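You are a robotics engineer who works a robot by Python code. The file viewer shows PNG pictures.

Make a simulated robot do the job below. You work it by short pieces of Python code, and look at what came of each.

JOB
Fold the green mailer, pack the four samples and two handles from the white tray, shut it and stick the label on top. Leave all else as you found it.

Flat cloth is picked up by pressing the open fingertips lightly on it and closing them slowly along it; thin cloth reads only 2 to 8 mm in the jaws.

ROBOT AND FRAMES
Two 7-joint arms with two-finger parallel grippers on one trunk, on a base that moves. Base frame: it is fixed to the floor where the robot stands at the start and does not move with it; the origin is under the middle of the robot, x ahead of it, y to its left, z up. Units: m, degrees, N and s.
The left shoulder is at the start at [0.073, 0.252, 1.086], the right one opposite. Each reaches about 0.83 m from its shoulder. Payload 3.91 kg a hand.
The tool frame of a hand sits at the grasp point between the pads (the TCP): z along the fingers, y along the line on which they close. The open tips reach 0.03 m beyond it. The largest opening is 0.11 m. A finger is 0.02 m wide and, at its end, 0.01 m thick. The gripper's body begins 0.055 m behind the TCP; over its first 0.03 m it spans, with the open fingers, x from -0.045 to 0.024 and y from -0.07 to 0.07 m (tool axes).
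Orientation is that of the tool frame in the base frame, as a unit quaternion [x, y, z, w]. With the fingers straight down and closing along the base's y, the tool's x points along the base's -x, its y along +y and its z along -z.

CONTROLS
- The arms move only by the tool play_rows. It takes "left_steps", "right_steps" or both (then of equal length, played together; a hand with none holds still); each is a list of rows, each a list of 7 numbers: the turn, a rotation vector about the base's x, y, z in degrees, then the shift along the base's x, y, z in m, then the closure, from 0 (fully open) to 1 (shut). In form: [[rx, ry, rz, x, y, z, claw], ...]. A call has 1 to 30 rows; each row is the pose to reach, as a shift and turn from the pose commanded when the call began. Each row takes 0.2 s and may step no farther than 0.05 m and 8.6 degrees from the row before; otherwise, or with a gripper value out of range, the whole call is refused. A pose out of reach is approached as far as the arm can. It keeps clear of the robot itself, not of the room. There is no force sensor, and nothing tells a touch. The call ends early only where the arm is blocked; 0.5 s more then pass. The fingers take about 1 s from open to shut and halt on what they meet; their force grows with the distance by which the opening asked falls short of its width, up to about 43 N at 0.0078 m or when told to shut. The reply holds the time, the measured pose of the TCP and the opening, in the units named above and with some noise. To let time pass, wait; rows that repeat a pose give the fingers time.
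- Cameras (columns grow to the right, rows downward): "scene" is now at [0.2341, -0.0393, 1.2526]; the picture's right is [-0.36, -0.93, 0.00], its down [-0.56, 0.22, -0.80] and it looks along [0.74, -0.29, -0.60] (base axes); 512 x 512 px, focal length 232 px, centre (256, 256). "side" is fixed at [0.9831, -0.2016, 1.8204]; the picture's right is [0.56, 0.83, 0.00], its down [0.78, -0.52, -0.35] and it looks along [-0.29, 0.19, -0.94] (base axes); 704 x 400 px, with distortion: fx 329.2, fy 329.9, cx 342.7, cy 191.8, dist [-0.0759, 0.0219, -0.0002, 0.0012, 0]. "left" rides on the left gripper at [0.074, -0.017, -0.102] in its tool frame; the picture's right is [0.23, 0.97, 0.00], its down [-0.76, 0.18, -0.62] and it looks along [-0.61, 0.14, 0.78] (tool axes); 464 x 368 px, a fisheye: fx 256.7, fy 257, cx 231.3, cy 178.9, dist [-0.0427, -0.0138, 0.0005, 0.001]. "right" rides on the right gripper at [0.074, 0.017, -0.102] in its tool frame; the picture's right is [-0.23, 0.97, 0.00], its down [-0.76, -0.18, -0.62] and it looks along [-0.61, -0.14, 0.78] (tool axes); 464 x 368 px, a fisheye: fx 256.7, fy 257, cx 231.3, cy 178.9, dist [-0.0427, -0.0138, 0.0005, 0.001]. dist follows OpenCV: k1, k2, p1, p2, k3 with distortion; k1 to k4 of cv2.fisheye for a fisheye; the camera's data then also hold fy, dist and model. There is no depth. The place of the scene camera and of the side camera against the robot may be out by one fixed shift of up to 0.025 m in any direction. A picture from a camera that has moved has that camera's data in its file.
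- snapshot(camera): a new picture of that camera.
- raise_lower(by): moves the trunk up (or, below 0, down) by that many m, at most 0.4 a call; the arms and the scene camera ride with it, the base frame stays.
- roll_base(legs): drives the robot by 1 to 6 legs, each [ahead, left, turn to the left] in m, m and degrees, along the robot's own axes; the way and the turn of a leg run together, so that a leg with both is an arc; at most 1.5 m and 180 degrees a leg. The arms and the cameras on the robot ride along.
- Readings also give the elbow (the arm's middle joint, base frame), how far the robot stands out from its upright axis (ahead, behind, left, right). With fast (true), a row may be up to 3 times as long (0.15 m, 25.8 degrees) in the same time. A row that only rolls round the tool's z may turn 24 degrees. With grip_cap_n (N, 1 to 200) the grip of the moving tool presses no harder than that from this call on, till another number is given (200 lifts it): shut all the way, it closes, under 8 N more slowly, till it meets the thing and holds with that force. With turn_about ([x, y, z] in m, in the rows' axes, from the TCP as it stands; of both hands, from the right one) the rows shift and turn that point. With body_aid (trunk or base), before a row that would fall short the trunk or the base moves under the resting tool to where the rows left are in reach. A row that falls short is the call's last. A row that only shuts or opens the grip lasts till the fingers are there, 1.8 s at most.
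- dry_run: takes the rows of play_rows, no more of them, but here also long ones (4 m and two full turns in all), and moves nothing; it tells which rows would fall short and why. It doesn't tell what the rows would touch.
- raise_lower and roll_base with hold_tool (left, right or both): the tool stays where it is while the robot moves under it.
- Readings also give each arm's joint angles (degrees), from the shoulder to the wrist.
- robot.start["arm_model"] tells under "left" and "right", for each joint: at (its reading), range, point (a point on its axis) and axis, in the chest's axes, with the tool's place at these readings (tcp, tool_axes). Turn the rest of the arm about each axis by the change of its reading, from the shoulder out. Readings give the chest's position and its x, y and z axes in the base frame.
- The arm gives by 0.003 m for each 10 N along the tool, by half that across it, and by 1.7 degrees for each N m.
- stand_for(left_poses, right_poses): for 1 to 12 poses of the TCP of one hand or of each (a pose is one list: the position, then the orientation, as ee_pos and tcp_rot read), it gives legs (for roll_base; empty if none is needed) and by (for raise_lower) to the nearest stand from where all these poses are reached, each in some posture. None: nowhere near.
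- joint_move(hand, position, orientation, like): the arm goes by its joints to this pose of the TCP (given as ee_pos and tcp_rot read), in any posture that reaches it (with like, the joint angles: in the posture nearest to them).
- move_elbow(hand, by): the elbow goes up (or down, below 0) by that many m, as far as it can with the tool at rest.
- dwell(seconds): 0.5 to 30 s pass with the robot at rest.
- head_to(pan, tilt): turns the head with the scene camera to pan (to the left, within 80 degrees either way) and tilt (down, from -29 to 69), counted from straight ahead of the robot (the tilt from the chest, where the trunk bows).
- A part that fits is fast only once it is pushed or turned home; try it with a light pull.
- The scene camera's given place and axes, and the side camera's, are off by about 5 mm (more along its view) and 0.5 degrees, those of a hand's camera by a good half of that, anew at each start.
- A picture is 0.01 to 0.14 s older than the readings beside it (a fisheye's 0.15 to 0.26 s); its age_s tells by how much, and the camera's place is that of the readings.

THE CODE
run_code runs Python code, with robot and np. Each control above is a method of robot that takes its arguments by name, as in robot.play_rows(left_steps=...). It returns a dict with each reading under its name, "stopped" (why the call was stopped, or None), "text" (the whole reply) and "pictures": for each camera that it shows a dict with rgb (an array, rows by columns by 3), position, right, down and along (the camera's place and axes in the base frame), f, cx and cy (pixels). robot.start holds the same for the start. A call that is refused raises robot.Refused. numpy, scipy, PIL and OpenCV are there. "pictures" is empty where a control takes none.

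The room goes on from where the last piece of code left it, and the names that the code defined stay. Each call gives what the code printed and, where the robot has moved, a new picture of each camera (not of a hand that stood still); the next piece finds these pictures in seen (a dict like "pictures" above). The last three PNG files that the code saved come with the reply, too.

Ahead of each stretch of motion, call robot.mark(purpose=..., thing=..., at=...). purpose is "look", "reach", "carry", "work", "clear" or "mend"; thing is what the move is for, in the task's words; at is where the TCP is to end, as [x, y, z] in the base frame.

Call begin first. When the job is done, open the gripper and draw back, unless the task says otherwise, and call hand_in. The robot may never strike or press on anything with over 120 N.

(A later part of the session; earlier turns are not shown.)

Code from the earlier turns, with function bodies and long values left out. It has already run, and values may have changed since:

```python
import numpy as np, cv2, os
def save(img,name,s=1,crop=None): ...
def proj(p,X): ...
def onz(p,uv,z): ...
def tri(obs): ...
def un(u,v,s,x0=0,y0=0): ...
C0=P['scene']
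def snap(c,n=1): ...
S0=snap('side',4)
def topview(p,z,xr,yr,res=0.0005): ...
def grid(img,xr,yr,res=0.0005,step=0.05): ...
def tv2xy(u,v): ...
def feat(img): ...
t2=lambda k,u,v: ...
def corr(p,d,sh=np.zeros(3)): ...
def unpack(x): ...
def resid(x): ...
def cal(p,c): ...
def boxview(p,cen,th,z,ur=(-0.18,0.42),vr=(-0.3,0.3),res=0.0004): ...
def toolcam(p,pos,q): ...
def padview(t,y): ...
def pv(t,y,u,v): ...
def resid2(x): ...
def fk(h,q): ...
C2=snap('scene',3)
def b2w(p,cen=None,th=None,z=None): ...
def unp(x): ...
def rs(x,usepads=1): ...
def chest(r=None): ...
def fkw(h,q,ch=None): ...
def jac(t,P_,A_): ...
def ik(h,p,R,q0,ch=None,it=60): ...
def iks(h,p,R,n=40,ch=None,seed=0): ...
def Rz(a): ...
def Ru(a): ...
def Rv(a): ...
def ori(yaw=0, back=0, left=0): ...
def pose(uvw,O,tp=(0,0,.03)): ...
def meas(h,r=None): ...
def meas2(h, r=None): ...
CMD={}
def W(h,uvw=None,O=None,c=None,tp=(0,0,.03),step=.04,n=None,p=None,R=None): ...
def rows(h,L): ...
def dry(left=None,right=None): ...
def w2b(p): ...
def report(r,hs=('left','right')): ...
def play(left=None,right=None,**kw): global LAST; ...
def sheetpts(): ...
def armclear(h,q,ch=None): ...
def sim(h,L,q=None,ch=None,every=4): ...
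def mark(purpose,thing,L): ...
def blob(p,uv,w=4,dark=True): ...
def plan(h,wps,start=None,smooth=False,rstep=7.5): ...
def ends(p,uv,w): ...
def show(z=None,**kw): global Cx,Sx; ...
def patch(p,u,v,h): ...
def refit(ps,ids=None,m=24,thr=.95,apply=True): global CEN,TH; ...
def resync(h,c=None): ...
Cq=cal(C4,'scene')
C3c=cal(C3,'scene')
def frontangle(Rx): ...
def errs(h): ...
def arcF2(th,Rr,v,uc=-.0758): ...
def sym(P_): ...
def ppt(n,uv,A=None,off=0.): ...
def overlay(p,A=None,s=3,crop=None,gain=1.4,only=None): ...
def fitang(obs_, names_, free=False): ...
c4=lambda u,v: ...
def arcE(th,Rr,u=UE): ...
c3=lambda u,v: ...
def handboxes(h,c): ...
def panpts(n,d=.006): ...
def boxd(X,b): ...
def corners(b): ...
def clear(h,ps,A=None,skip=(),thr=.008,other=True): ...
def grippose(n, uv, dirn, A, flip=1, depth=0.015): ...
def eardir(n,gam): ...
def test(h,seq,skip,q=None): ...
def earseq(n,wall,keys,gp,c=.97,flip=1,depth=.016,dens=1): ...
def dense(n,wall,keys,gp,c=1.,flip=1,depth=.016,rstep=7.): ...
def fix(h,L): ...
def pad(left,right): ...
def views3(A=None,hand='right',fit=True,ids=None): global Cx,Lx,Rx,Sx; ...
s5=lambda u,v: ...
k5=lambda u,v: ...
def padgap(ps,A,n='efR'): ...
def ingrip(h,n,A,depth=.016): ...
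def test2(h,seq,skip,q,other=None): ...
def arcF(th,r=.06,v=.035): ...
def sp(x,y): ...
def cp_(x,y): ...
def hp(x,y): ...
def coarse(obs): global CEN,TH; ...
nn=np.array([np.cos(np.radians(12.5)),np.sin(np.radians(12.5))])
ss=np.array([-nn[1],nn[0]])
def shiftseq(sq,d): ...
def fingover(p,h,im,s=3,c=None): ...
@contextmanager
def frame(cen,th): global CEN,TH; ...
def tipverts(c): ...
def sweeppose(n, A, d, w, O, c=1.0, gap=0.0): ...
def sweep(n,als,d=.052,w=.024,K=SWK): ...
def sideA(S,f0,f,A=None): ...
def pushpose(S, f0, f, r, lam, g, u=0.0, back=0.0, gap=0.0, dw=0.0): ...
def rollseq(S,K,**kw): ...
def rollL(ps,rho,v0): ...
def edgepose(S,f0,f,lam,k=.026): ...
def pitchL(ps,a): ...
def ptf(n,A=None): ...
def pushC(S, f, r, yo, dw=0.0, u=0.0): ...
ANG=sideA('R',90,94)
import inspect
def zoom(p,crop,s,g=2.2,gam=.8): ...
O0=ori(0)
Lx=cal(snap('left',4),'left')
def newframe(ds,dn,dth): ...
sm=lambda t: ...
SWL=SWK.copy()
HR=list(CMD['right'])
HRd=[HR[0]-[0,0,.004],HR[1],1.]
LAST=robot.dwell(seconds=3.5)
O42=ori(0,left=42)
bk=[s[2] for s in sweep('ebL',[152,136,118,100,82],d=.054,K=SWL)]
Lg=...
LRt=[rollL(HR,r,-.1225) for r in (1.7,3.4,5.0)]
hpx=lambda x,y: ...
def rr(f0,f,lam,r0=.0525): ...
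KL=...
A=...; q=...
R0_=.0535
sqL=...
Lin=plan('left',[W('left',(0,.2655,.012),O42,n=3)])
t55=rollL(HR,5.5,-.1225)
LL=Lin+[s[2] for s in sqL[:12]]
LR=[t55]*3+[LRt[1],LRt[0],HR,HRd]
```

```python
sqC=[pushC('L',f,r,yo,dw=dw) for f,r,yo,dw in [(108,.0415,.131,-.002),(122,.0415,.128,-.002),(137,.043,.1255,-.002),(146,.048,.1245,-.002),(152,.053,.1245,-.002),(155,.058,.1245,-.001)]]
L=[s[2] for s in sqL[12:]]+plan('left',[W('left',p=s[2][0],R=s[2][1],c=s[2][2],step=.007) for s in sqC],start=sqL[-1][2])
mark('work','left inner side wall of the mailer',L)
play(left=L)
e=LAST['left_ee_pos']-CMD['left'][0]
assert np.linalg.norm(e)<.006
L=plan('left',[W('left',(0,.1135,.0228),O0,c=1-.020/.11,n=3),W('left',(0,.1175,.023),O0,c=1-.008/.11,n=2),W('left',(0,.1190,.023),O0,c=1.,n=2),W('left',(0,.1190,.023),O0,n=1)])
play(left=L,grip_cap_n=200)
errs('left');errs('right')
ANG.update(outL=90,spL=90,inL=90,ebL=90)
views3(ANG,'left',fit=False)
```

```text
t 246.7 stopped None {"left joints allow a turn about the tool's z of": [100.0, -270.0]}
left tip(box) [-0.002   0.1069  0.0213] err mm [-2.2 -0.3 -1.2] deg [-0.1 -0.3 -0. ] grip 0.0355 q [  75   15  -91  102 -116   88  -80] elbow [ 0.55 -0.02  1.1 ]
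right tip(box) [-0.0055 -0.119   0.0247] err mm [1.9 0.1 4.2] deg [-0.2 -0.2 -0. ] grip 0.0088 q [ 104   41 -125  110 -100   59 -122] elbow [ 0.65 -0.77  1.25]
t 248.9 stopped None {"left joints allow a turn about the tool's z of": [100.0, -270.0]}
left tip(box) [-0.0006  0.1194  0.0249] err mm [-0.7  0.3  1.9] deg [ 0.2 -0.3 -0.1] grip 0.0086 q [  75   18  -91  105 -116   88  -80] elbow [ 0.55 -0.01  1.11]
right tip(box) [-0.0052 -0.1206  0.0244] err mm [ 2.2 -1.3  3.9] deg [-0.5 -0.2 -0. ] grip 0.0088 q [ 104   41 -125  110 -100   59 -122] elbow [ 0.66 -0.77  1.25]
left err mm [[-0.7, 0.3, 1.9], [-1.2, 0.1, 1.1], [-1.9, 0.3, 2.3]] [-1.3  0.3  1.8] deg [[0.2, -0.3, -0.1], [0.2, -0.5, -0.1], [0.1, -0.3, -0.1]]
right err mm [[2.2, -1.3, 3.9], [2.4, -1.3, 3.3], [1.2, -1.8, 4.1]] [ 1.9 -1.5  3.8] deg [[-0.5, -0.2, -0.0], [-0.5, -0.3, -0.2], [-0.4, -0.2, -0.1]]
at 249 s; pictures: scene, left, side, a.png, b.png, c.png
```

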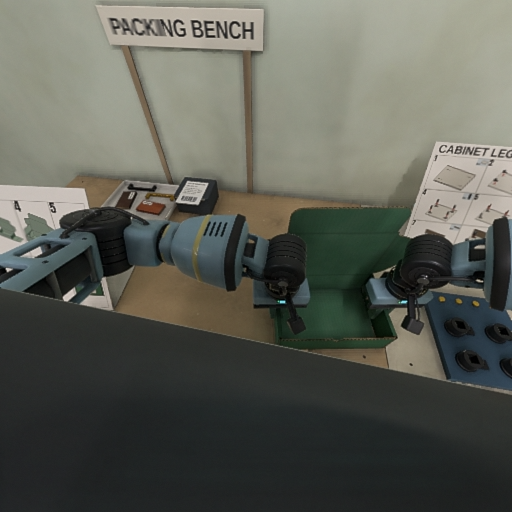

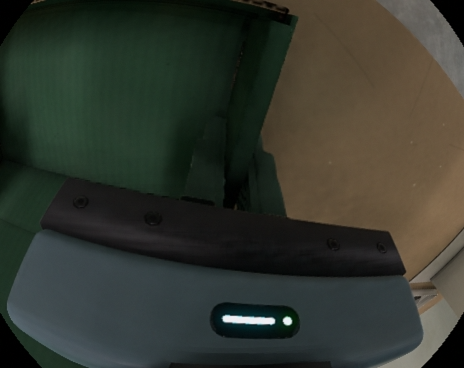

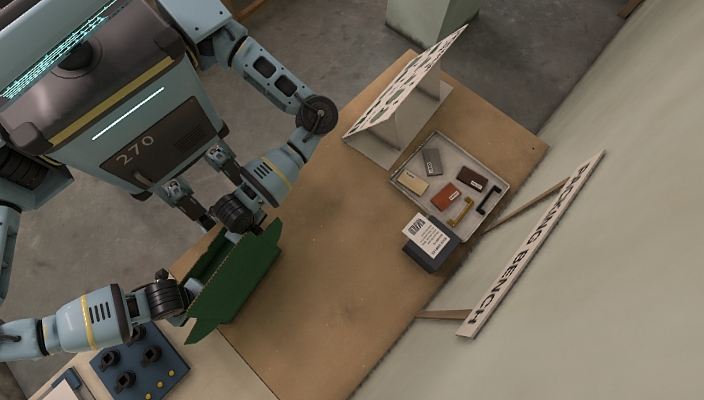

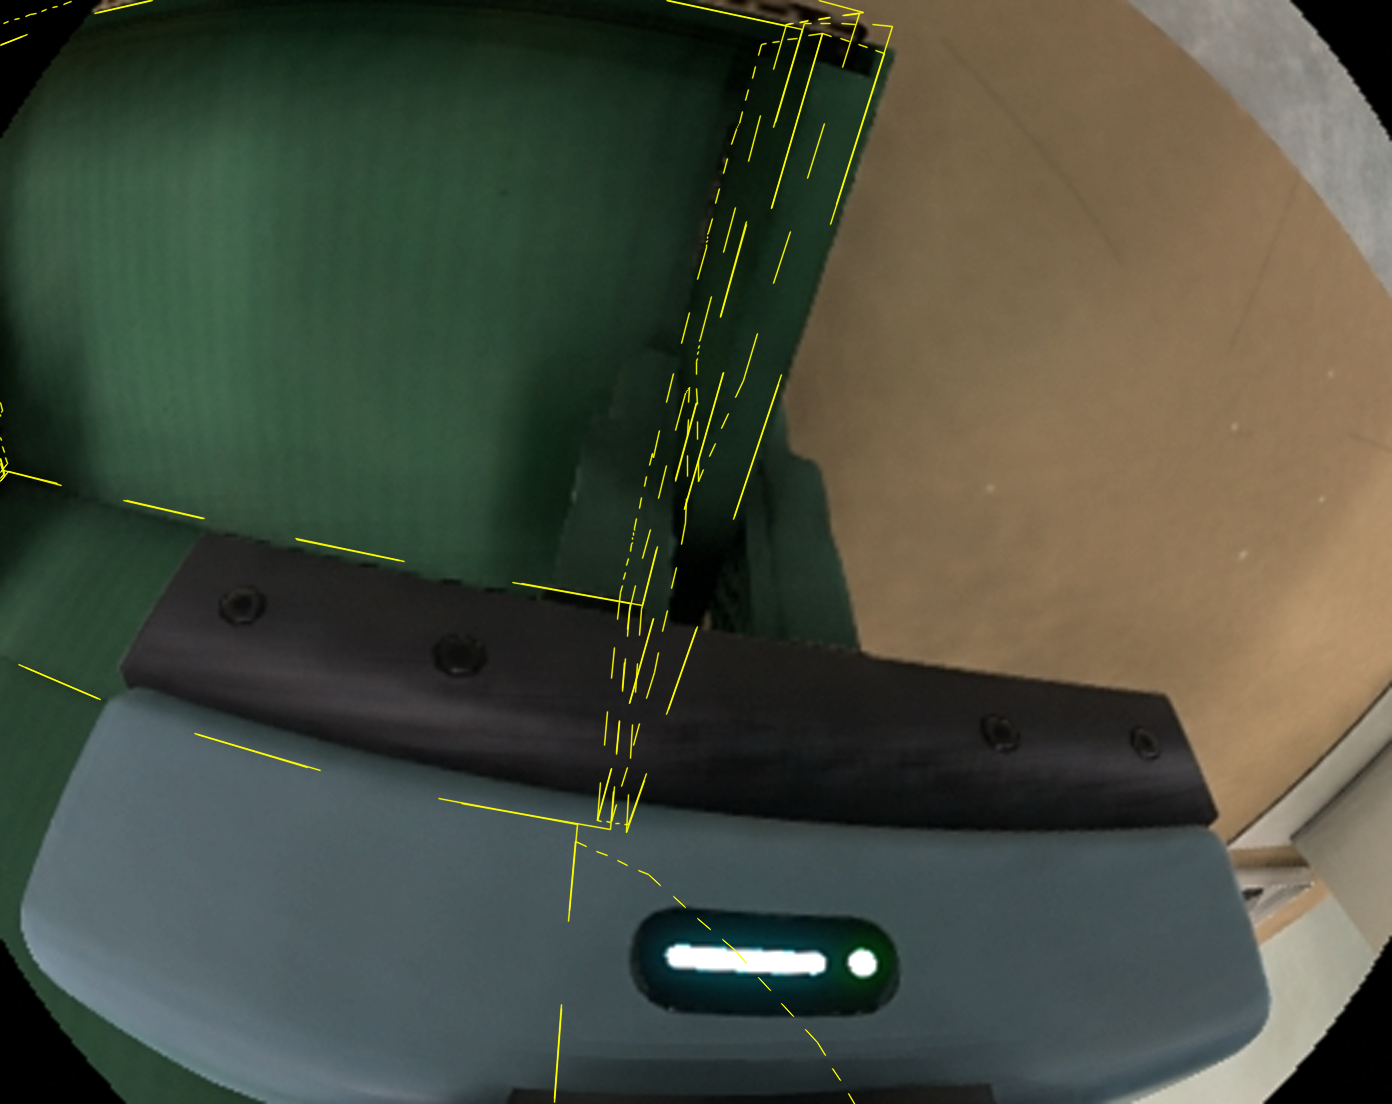

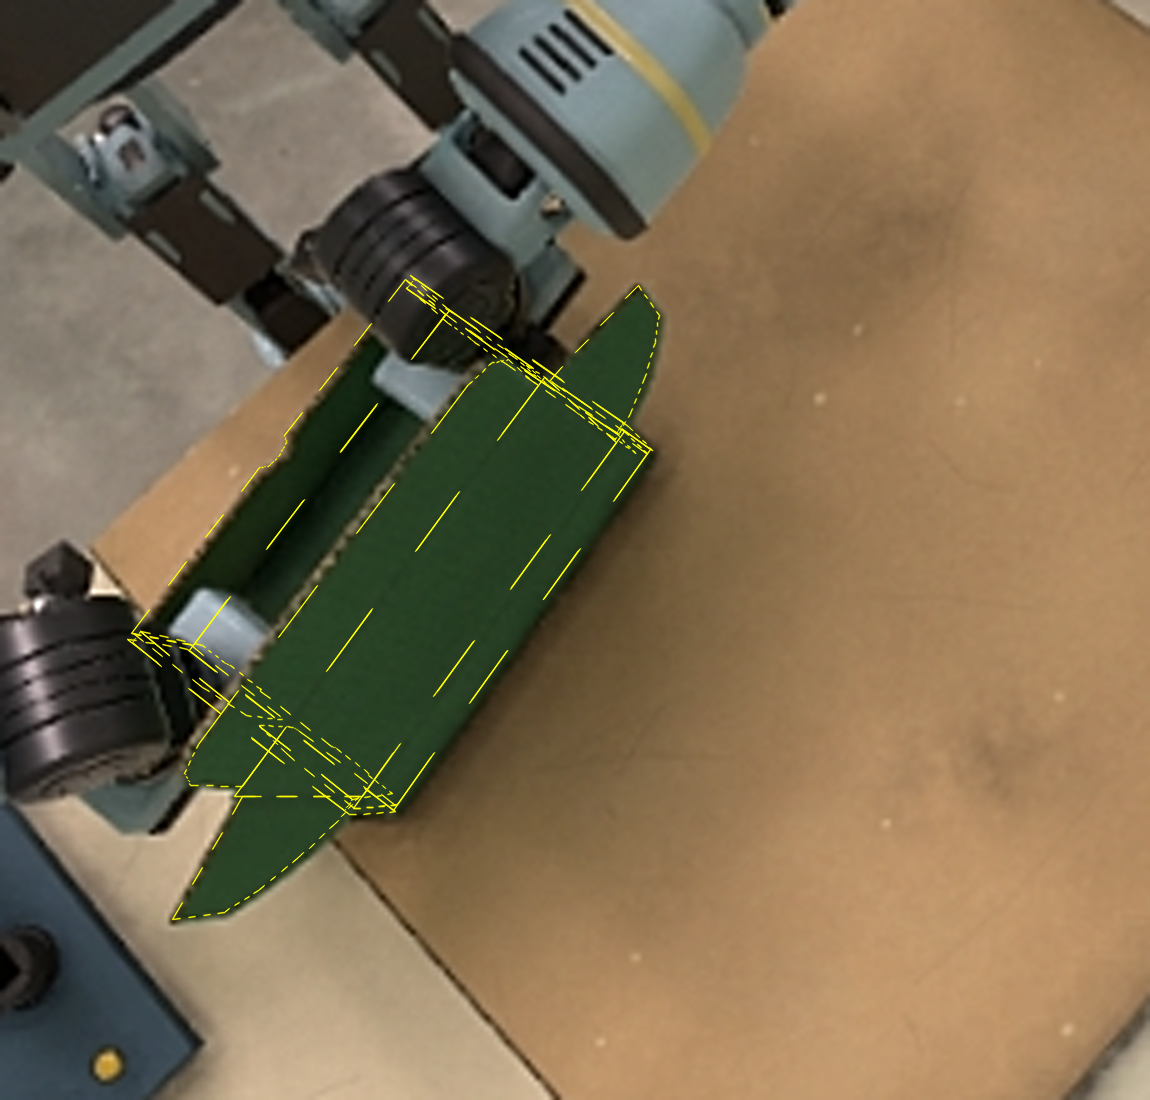

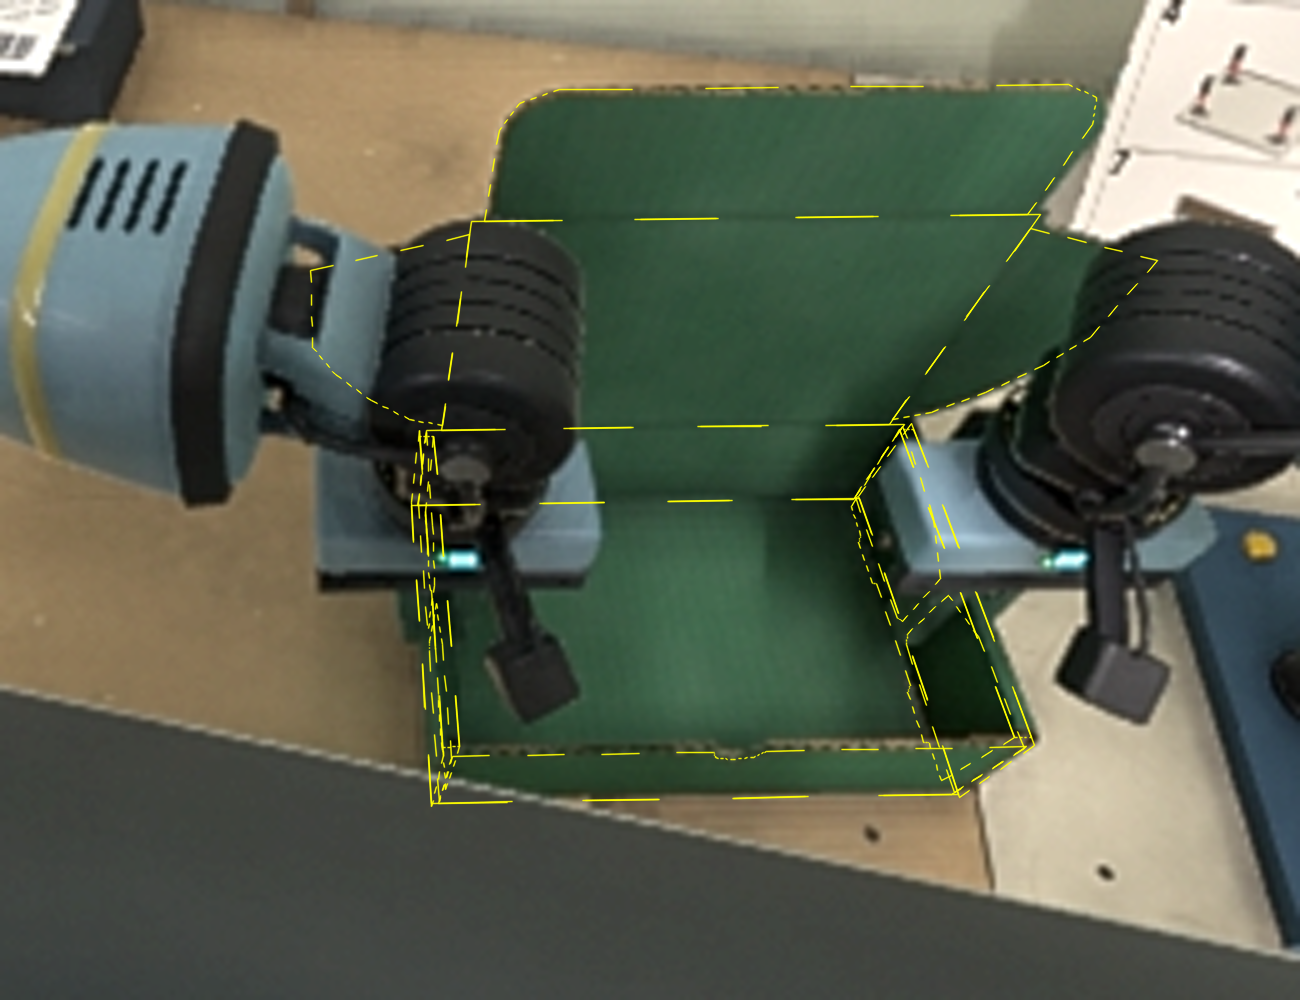

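```python
p,R,c=CMD['left']
L=[[p-[0,0,d],R,1.] for d in (.002,.005,.008,.011,.011)]
mark('work','left inner side wall of the mailer',L)
play(left=L,grip_cap_n=11)
Lx=cal(snap('left',4),'left');save(zoom(Lx,(190,0,330,130),9,g=4),'a.png')
play(left=[[p-[0,0,.005],R,1.],[p,R,1.],[p,R,1-.03/.11]],grip_cap_n=200)
Lx=cal(snap('left',4),'left');save(zoom(Lx,(190,0,330,130),9,g=4),'b.png')
```

```text
t 250.0 stopped None {"left joints allow a turn about the tool's z of": [100.0, -280.0]}
left tip(box) [-0.0005  0.1191  0.0244] err mm [-0.6 -0.1 12.4] deg [ 0.3 -0.3 -0.1] grip 0.0091 q [  75   17  -91  104 -116   88  -80] elbow [ 0.55 -0.01  1.11]
right tip(box) [-0.0052 -0.1206  0.0244] err mm [ 2.2 -1.3  3.9] deg [-0.5 -0.2 -0. ] grip 0.0088 q [ 104   41 -125  110 -100   59 -122] elbow [ 0.66 -0.77  1.25]
t 252.0 stopped None {"left joints allow a turn about the tool's z of": [100.0, -270.0]}
left tip(box) [-0.0003  0.1192  0.0228] err mm [-0.5  0.2 -0.2] deg [ 0.  -0.4  0.1] grip 0.03 q [  75   18  -91  104 -116   88  -80] elbow [ 0.55 -0.01  1.11]
right tip(box) [-0.0051 -0.1201  0.0244] err mm [ 2.3 -1.   3.9] deg [-0.2 -0.2 -0.4] grip 0.0088 q [ 104   41 -125  110 -100   59 -122] elbow [ 0.66 -0.77  1.25]
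at 252 s; pictures: scene, left, side, a.png, b.png
```

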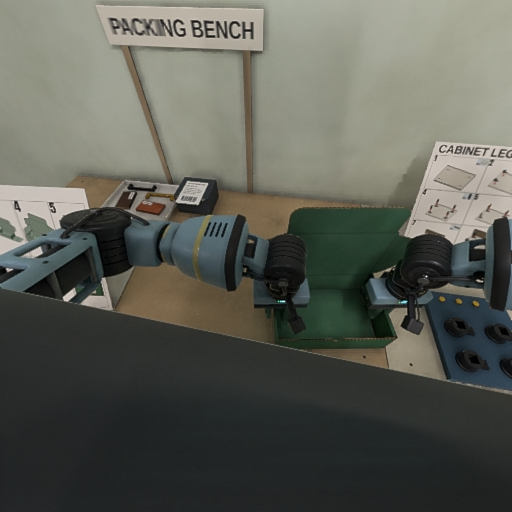

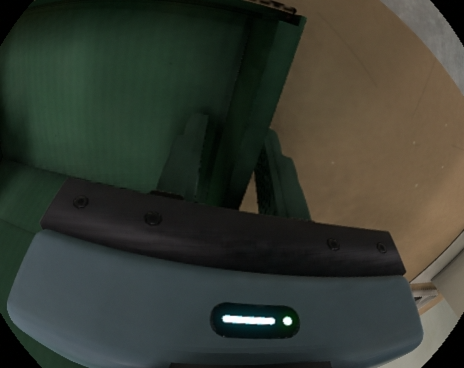

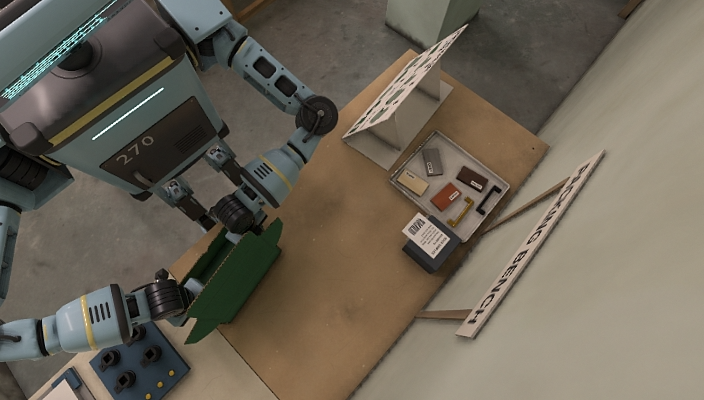

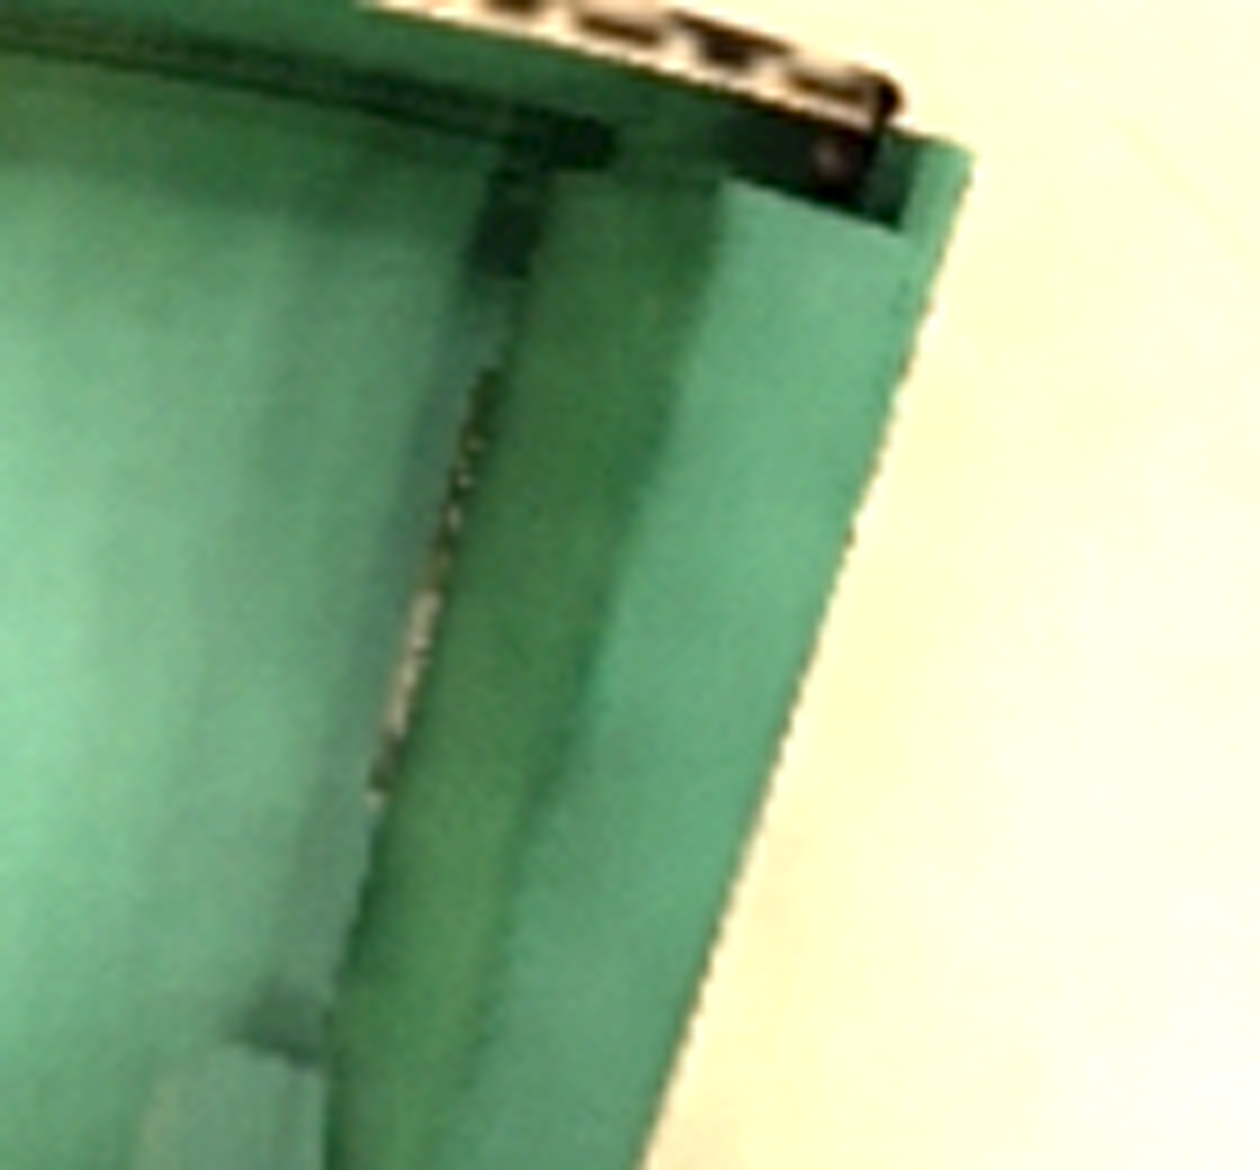

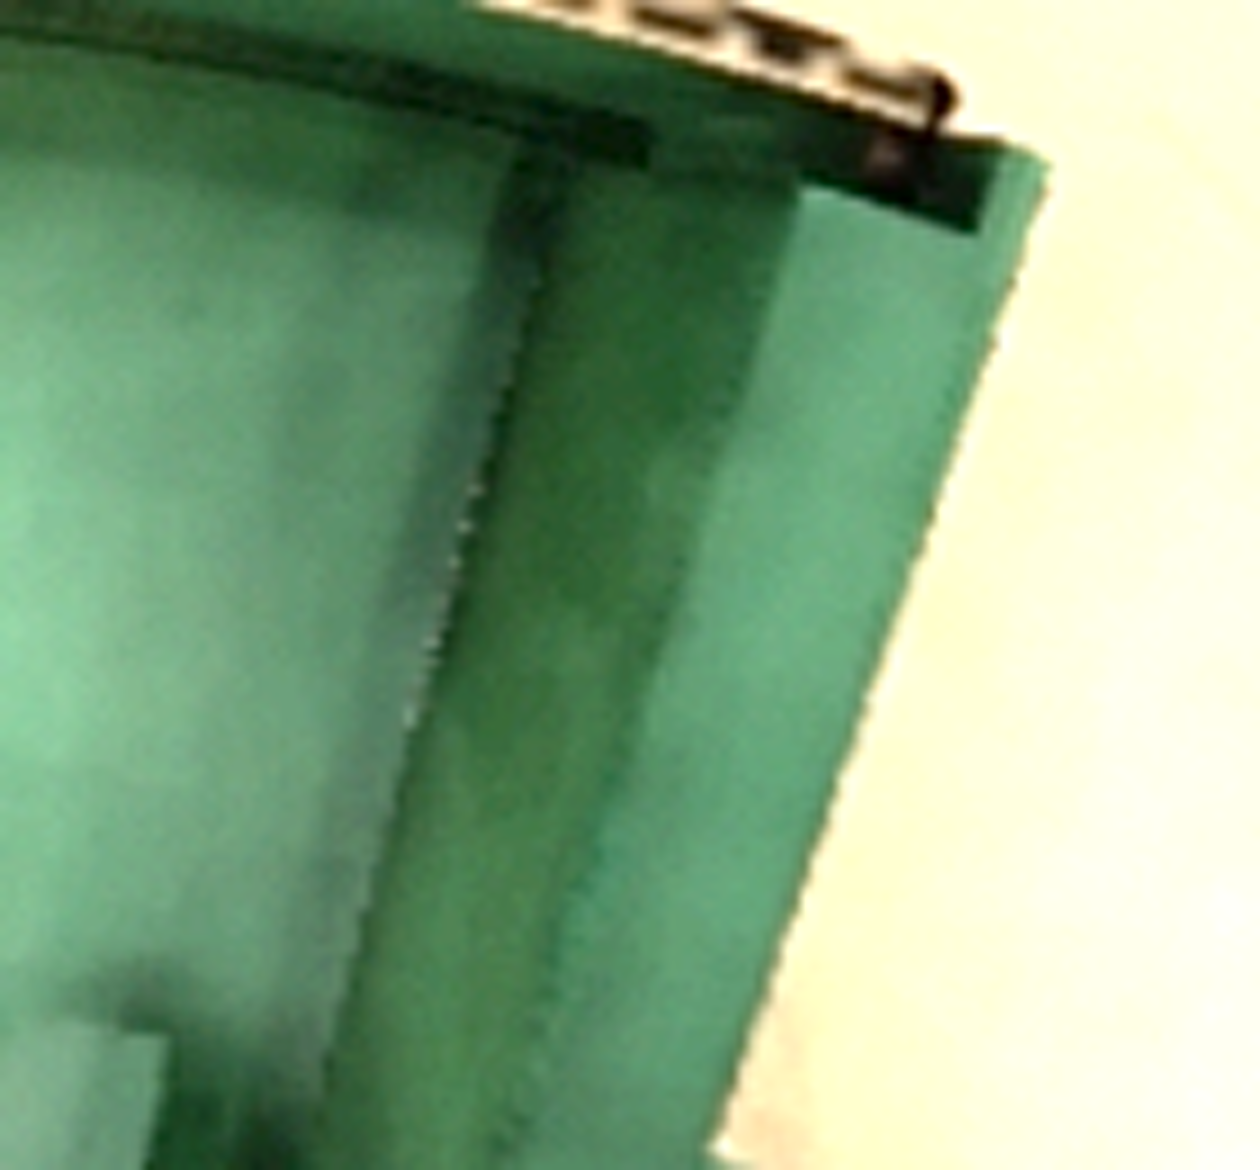

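```python
Sx=cal(snap('side',12),'side');ST=Sx
save(zoom(Sx,(380,120,520,280),8,g=1.5,gam=.9),'a.png')
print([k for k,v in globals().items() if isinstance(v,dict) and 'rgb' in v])
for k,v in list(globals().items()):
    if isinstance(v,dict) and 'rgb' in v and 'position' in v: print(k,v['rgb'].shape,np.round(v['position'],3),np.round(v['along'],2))
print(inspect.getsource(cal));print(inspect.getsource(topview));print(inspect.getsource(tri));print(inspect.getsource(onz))
```

```text
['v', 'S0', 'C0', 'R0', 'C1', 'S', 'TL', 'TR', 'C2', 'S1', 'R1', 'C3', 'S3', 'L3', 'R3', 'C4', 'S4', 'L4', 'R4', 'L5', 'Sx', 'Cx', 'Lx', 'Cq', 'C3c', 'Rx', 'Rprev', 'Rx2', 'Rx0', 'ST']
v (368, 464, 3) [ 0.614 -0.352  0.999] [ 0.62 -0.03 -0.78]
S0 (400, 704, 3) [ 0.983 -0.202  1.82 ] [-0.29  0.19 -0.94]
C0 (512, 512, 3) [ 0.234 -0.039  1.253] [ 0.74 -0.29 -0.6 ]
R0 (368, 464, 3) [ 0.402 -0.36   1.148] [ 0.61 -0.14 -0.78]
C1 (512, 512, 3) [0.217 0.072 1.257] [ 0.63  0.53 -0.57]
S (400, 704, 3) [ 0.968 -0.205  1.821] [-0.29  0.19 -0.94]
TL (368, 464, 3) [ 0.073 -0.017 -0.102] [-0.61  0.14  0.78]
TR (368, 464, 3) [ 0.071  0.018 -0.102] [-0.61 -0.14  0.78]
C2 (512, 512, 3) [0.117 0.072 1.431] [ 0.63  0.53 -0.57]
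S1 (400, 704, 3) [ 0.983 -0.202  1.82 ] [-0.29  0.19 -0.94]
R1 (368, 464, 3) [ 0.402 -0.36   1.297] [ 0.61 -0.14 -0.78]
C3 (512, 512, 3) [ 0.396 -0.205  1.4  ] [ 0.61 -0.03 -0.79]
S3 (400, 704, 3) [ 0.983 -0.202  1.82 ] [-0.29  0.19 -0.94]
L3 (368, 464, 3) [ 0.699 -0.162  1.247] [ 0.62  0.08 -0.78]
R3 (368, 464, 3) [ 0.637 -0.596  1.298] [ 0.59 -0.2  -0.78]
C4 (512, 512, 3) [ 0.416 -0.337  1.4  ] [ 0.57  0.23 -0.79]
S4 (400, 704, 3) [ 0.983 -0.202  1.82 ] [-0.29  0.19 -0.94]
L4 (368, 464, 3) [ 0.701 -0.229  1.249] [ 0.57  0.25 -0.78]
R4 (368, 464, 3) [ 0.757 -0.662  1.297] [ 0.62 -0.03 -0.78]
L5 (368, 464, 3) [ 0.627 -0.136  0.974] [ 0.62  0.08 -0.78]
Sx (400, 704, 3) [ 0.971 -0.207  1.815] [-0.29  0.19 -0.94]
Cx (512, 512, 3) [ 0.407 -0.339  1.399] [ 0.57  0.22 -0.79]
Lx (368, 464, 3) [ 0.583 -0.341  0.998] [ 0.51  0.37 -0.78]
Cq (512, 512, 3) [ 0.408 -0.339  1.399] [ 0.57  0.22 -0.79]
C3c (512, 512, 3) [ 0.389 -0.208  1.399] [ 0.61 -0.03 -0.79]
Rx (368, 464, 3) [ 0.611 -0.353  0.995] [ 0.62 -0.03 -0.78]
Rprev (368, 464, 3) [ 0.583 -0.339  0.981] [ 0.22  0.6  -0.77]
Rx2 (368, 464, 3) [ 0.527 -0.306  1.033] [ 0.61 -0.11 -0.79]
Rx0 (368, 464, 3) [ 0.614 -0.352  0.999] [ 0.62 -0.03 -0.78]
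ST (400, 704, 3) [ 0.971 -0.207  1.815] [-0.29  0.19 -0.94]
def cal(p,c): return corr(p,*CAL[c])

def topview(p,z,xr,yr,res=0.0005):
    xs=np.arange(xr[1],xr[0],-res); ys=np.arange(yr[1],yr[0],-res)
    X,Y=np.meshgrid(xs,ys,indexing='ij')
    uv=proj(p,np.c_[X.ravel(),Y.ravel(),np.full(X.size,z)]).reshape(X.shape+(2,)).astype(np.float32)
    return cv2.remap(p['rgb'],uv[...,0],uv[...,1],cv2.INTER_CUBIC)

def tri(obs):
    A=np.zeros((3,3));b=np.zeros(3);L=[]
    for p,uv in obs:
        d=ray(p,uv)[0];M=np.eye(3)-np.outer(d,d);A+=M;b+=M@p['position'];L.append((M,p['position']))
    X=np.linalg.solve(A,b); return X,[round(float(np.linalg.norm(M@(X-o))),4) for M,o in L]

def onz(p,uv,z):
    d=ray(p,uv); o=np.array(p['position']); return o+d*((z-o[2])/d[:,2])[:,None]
at 252 s; pictures: a.png
```

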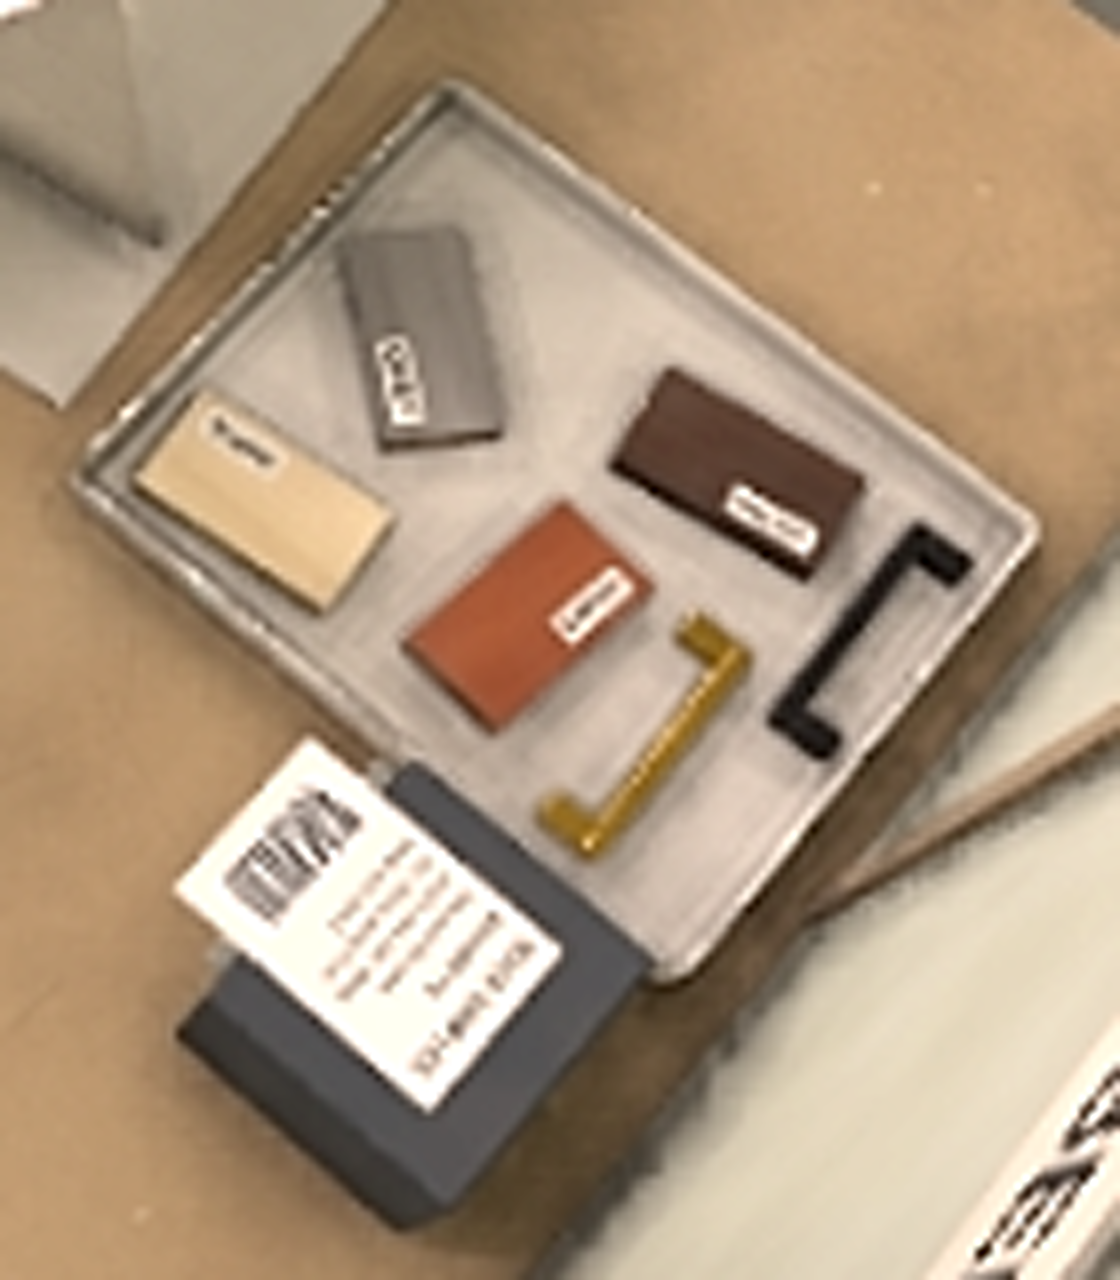

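```python
save(zoom(Cq,(85,165,225,255),9,g=1.4,gam=.9),'a.png')
for p in (C3c,): 
    c=proj(p,np.array([[.85,.25,.85]]))[0];print(c)
    x0,y0=int(max(0,c[0]-70)),int(c[1]-50)
    save(zoom(p,(x0,y0,x0+160,y0+100),8,g=1.4,gam=.9),'b.png');print(x0,y0)
Cx=cal(snap('scene',8),'scene');save(zoom(Cx,(85,165,225,255),9,g=1.4,gam=.9),'c.png')
```

```text
[ 95.9237 252.7311]
25 202
at 252 s; pictures: a.png, b.png, c.png
```

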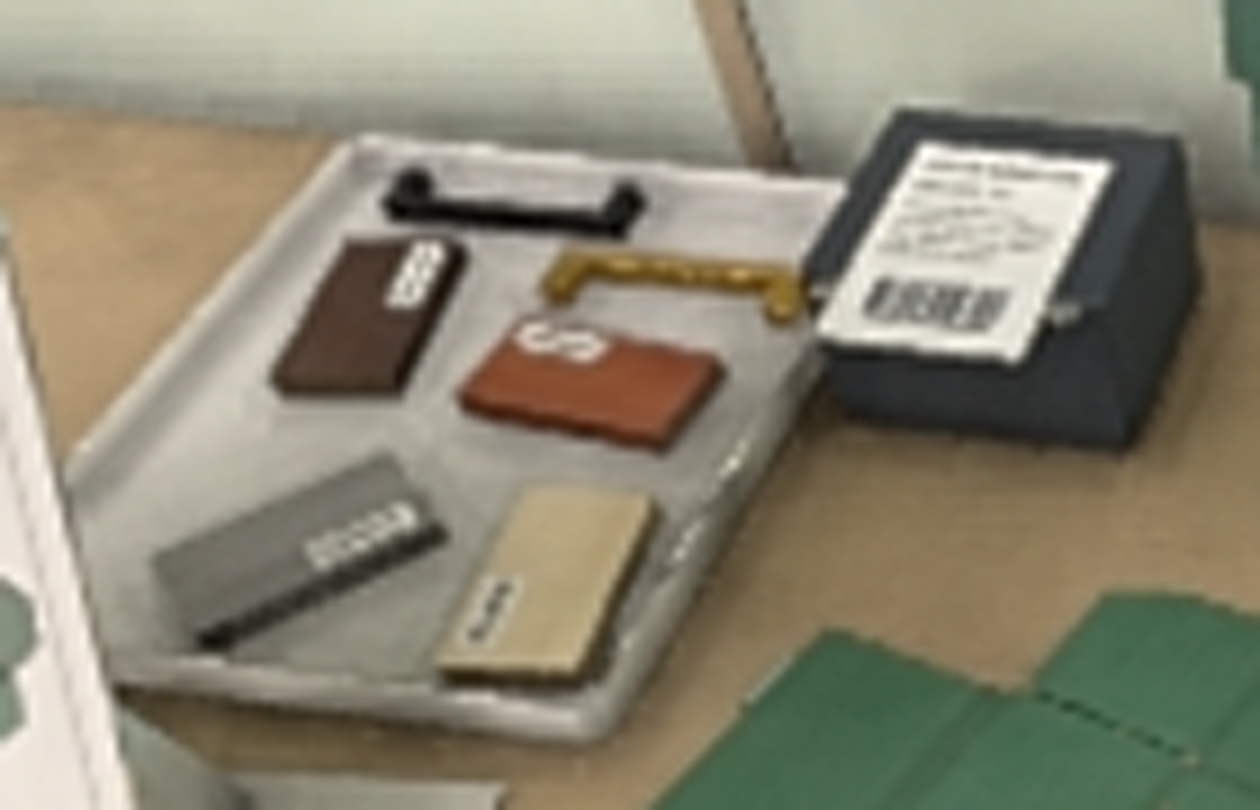

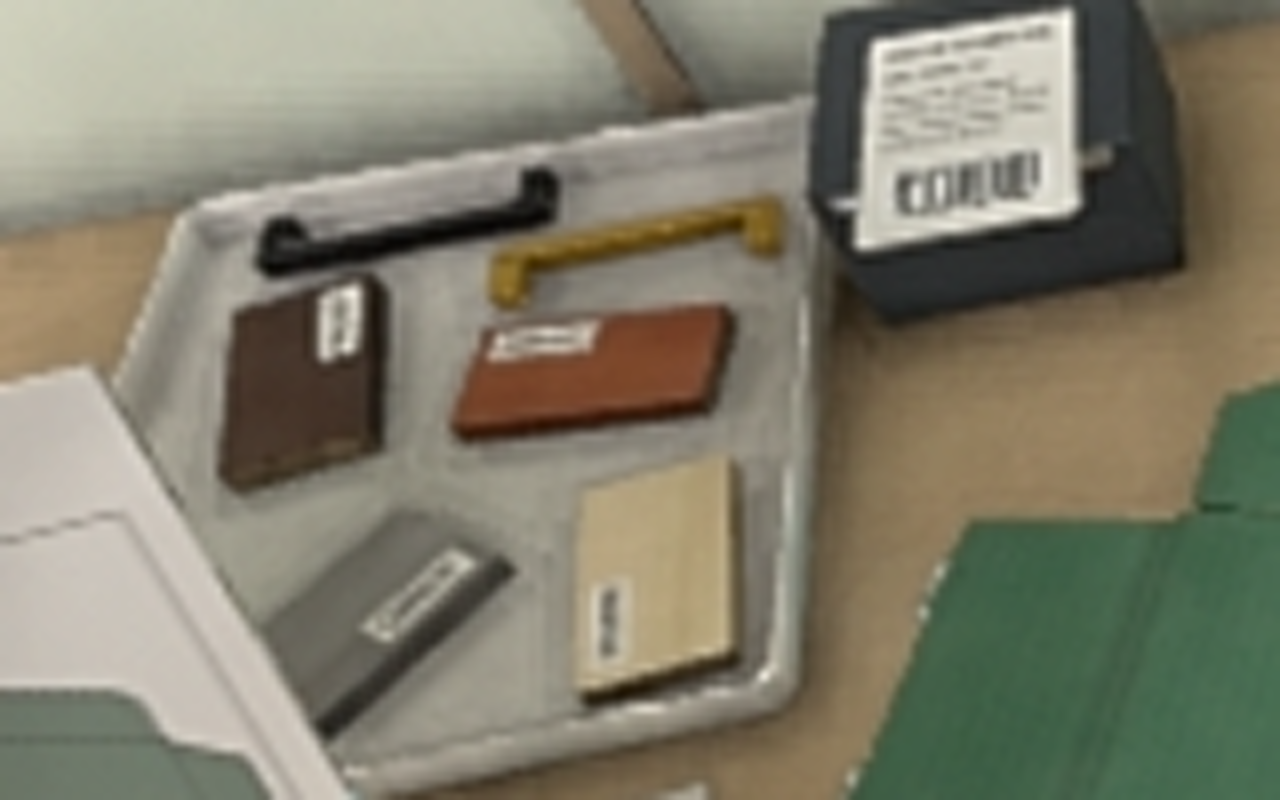

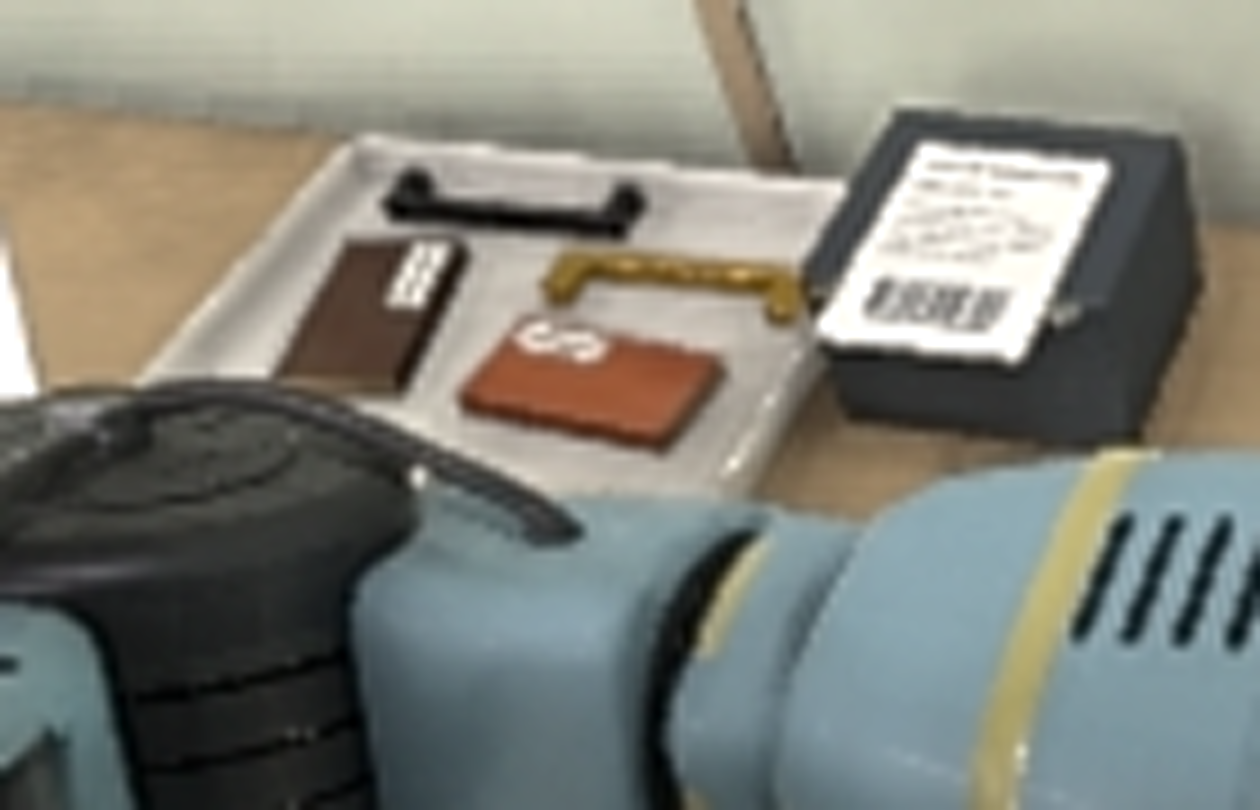

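```python
uz=lambda xy,o,s:(np.array(xy,float)+.5)/s-.5+o
zS=lambda xy:(ST,uz(xy,(380,120),8));zQ=lambda xy:(Cq,uz(xy,(85,165),9));z3=lambda xy:(C3c,uz(xy,(25,202),8))
PTS={
'maple':[[(205,390),(440,668),(578,692)],[(395,515),(525,487),(582,487)],[(322,605),(655,492),(730,455)],[(135,478),(578,672),(735,652)]],
'cherry':[[(562,498),(460,392),(455,425)],[(655,582),(522,314),(487,325)],[(495,725),(722,356),(728,303)],[(405,638),(662,432),(712,398)]],
'walnut':[[(672,366),(273,378),(220,472)],[(865,482),(348,242),(236,315)],[(808,570),(458,236),(372,272)],[(612,455),(392,382),(368,432)]],
'grey':[[(462,226),(152,562),None],[(502,428),(388,455),(402,508)],[(382,440),(440,525),(502,555)],[(340,236),(198,636),(312,718)]],
'label':[[(308,738),(815,338),(855,250)],[(175,888),(1020,362),(1080,212)],[(430,1112),(1112,160),(1073,8)],[(563,950),(925,146),(872,42)]],
'disp':[[(410,760),(803,268),(808,195)],[(212,985),(1108,305),(1135,140)],[(445,1205),(1182,140),None],[(655,955),(898,110),(826,14)]],
'dispb':[[(178,1032),(1128,448),(1185,266)]],
'brass':[[(738,657),(572,262),(510,265)],[(590,845),(785,277),(765,210)],[(692,628),(560,290),(508,292)],[(552,812),(783,308),(763,238)]],
'black':[[(920,537),(398,205),(273,260)],[(783,718),(620,222),(542,208)],[(958,570),(416,183),(286,232)],[(825,747),(628,194),(540,183)]],
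'tray':[[(72,487),(600,722),(790,690)],[(1040,527),(358,135),(190,208)]],
}
T3={}
for k,P_ in PTS.items():
    T3[k]=[]
    for s_,q_,c_ in P_:
        X,res=tri([zS(s_),zQ(q_)]+([z3(c_)] if c_ else []));T3[k].append(X);print(k,X.round(4),'n,s',(X[:2]@nn[:2]).round(3),(X[:2]@ss[:2]).round(3),res)
    T3[k]=np.array(T3[k])
    if len(P_)==4: print('   sides',np.linalg.norm(np.diff(np.vstack([T3[k],T3[k][:1]]),axis=0),axis=1).round(4))
```

```text
maple [0.722  0.1992 0.855 ] n,s 0.748 0.038 [0.0017, 0.0014, 0.0007]
maple [0.8067 0.2275 0.8568] n,s 0.837 0.048 [0.0011, 0.0008, 0.0009]
maple [0.8198 0.1793 0.8576] n,s 0.839 -0.002 [0.0015, 0.001, 0.0011]
maple [0.7364 0.1524 0.8553] n,s 0.752 -0.011 [0.002, 0.0017, 0.0009]
   sides [0.0893 0.05   0.0877 0.049 ]
cherry [0.8395 0.2856 0.857 ] n,s 0.881 0.097 [0.0024, 0.0016, 0.0011]
cherry [0.887  0.2921 0.8581] n,s 0.929 0.093 [0.0022, 0.001, 0.0013]
cherry [0.8954 0.2035 0.8568] n,s 0.918 0.005 [0.0018, 0.0013, 0.0006]
cherry [0.8487 0.1968 0.8568] n,s 0.871 0.008 [0.0023, 0.0011, 0.0025]
   sides [0.048  0.0891 0.0473 0.0893]
walnut [0.8212 0.3614 0.8561] n,s 0.88 0.175 [0.0021, 0.0018, 0.0006]
walnut [0.9023 0.395  0.8533] n,s 0.966 0.19 [0.0007, 0.0008, 0.0003]
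walnut [0.9171 0.3467 0.8592] n,s 0.97 0.14 [0.0007, 0.0003, 0.0007]
walnut [0.8365 0.3153 0.8566] n,s 0.885 0.127 [0.0017, 0.0014, 0.0009]
   sides [0.0879 0.0509 0.0866 0.0486]
grey [0.7246 0.3321 0.855 ] n,s 0.779 0.167 [0.0025, 0.0025]
grey [0.8019 0.2881 0.8559] n,s 0.845 0.108 [0.0004, 0.0008, 0.0005]
grey [0.7788 0.2445 0.8561] n,s 0.813 0.07 [0.0007, 0.0009, 0.0005]
grey [0.7037 0.278  0.8657] n,s 0.747 0.119 [0.0058, 0.0061, 0.0084]
   sides [0.089  0.0493 0.0827 0.0591]
label [0.865  0.1215 0.9139] n,s 0.871 -0.069 [0.0005, 0.0011, 0.0006]
label [0.8813 0.0474 0.9129] n,s 0.871 -0.144 [0.0018, 0.0009, 0.0009]
label [0.9929 0.0707 0.917 ] n,s 0.985 -0.146 [0.0012, 0.001, 0.001]
label [0.9765 0.145  0.9159] n,s 0.985 -0.07 [0.0015, 0.0014, 0.0001]
   sides [0.0758 0.114  0.0761 0.114 ]
disp [0.8927 0.1449 0.9167] n,s 0.903 -0.052 [0.0011, 0.0019, 0.0011]
disp [0.9169 0.0339 0.9153] n,s 0.903 -0.165 [0.0043, 0.0032, 0.0015]
disp [1.0203 0.056  0.9132] n,s 1.008 -0.166 [0.0013, 0.0013]
disp [0.9966 0.1704 0.9138] n,s 1.01 -0.049 [0.0024, 0.0014, 0.0011]
   sides [0.1137 0.1057 0.1168 0.1071]
dispb [0.9179 0.035  0.8449] n,s 0.904 -0.165 [0.001, 0.0005, 0.0013]
brass [0.9282 0.3032 0.8499] n,s 0.972 0.095 [0.0018, 0.0014, 0.0013]
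brass [0.9503 0.2077 0.8531] n,s 0.973 -0.003 [0.0019, 0.0026, 0.0009]
brass [0.9093 0.2944 0.853 ] n,s 0.951 0.091 [0.0021, 0.0019, 0.0003]
brass [0.9336 0.202  0.853 ] n,s 0.955 -0.005 [0.0006, 0.0012, 0.0006]
   sides [0.0981 0.0959 0.0955 0.1014]
black [0.9329 0.3967 0.8515] n,s 0.997 0.185 [0.0021, 0.0015, 0.0006]
black [0.9569 0.2998 0.8521] n,s 0.999 0.086 [0.0019, 0.0013, 0.0006]
black [0.9513 0.4023 0.8487] n,s 1.016 0.187 [0.0013, 0.0003, 0.001]
black [0.9743 0.3075 0.851 ] n,s 1.018 0.089 [0.0004, 0.0012, 0.0013]
   sides [0.0999 0.1027 0.0975 0.0984]
tray [0.7232 0.1326 0.851 ] n,s 0.735 -0.027 [0.0004, 0.0009, 0.0012]
tray [0.9576 0.4352 0.8595] n,s 1.029 0.218 [0.0019, 0.0019, 0.0011]
at 252 s; pictures: none, as the robot has not moved
```

```python
save(zoom(S0,(0,0,704,400),2,g=1.5,gam=.9),'a.png');save(np.hstack([zoom(C0,(0,0,512,512),2,g=1.3,gam=.9),zoom(C2,(0,0,512,512),2,g=1.3,gam=.9)]),'b.png')
save(zoom(ST,(40,20,340,300),4,g=2.2,gam=.8),'c.png')
print(robot.start['text'])
```

```text
t: 0.0
left_ee_pos: [0.4942, 0.0943, 0.9968]
left_tcp_rot: [0.0, 1.0, -0.001, 0.0]
left_grip_width: 0.1103
left_joint angles: [131.2, 27.1, -86.3, 99.2, -79.4, 96.8, -107.0]
left_elbow: [0.3775, 0.3744, 1.144]
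right_ee_pos: [0.4732, -0.3783, 1.0457]
right_tcp_rot: [-0.001, 1.0, -0.001, 0.0]
right_grip_width: 0.11
right_joint angles: [1.2, 125.7, 35.1, 103.0, 119.9, -83.5, 30.8]
right_elbow: [0.1971, -0.5142, 1.2548]
trunk travel left (down, up): [-0.35, 0.164]
robot x, y, heading: [-0.0019, -0.0029, -0.0]
stands out: [0.541, 0.306, 0.44, 0.592]
chest position: [0.0565, -0.0009, 1.0956]
chest axes: [[0.8595, 0.0, -0.5112], [0.0, 1.0, 0.0], [0.5112, 0.0, 0.8595]]
head pan, tilt: [-21.0, 37.1]
at 252 s; pictures: a.png, c.png
```

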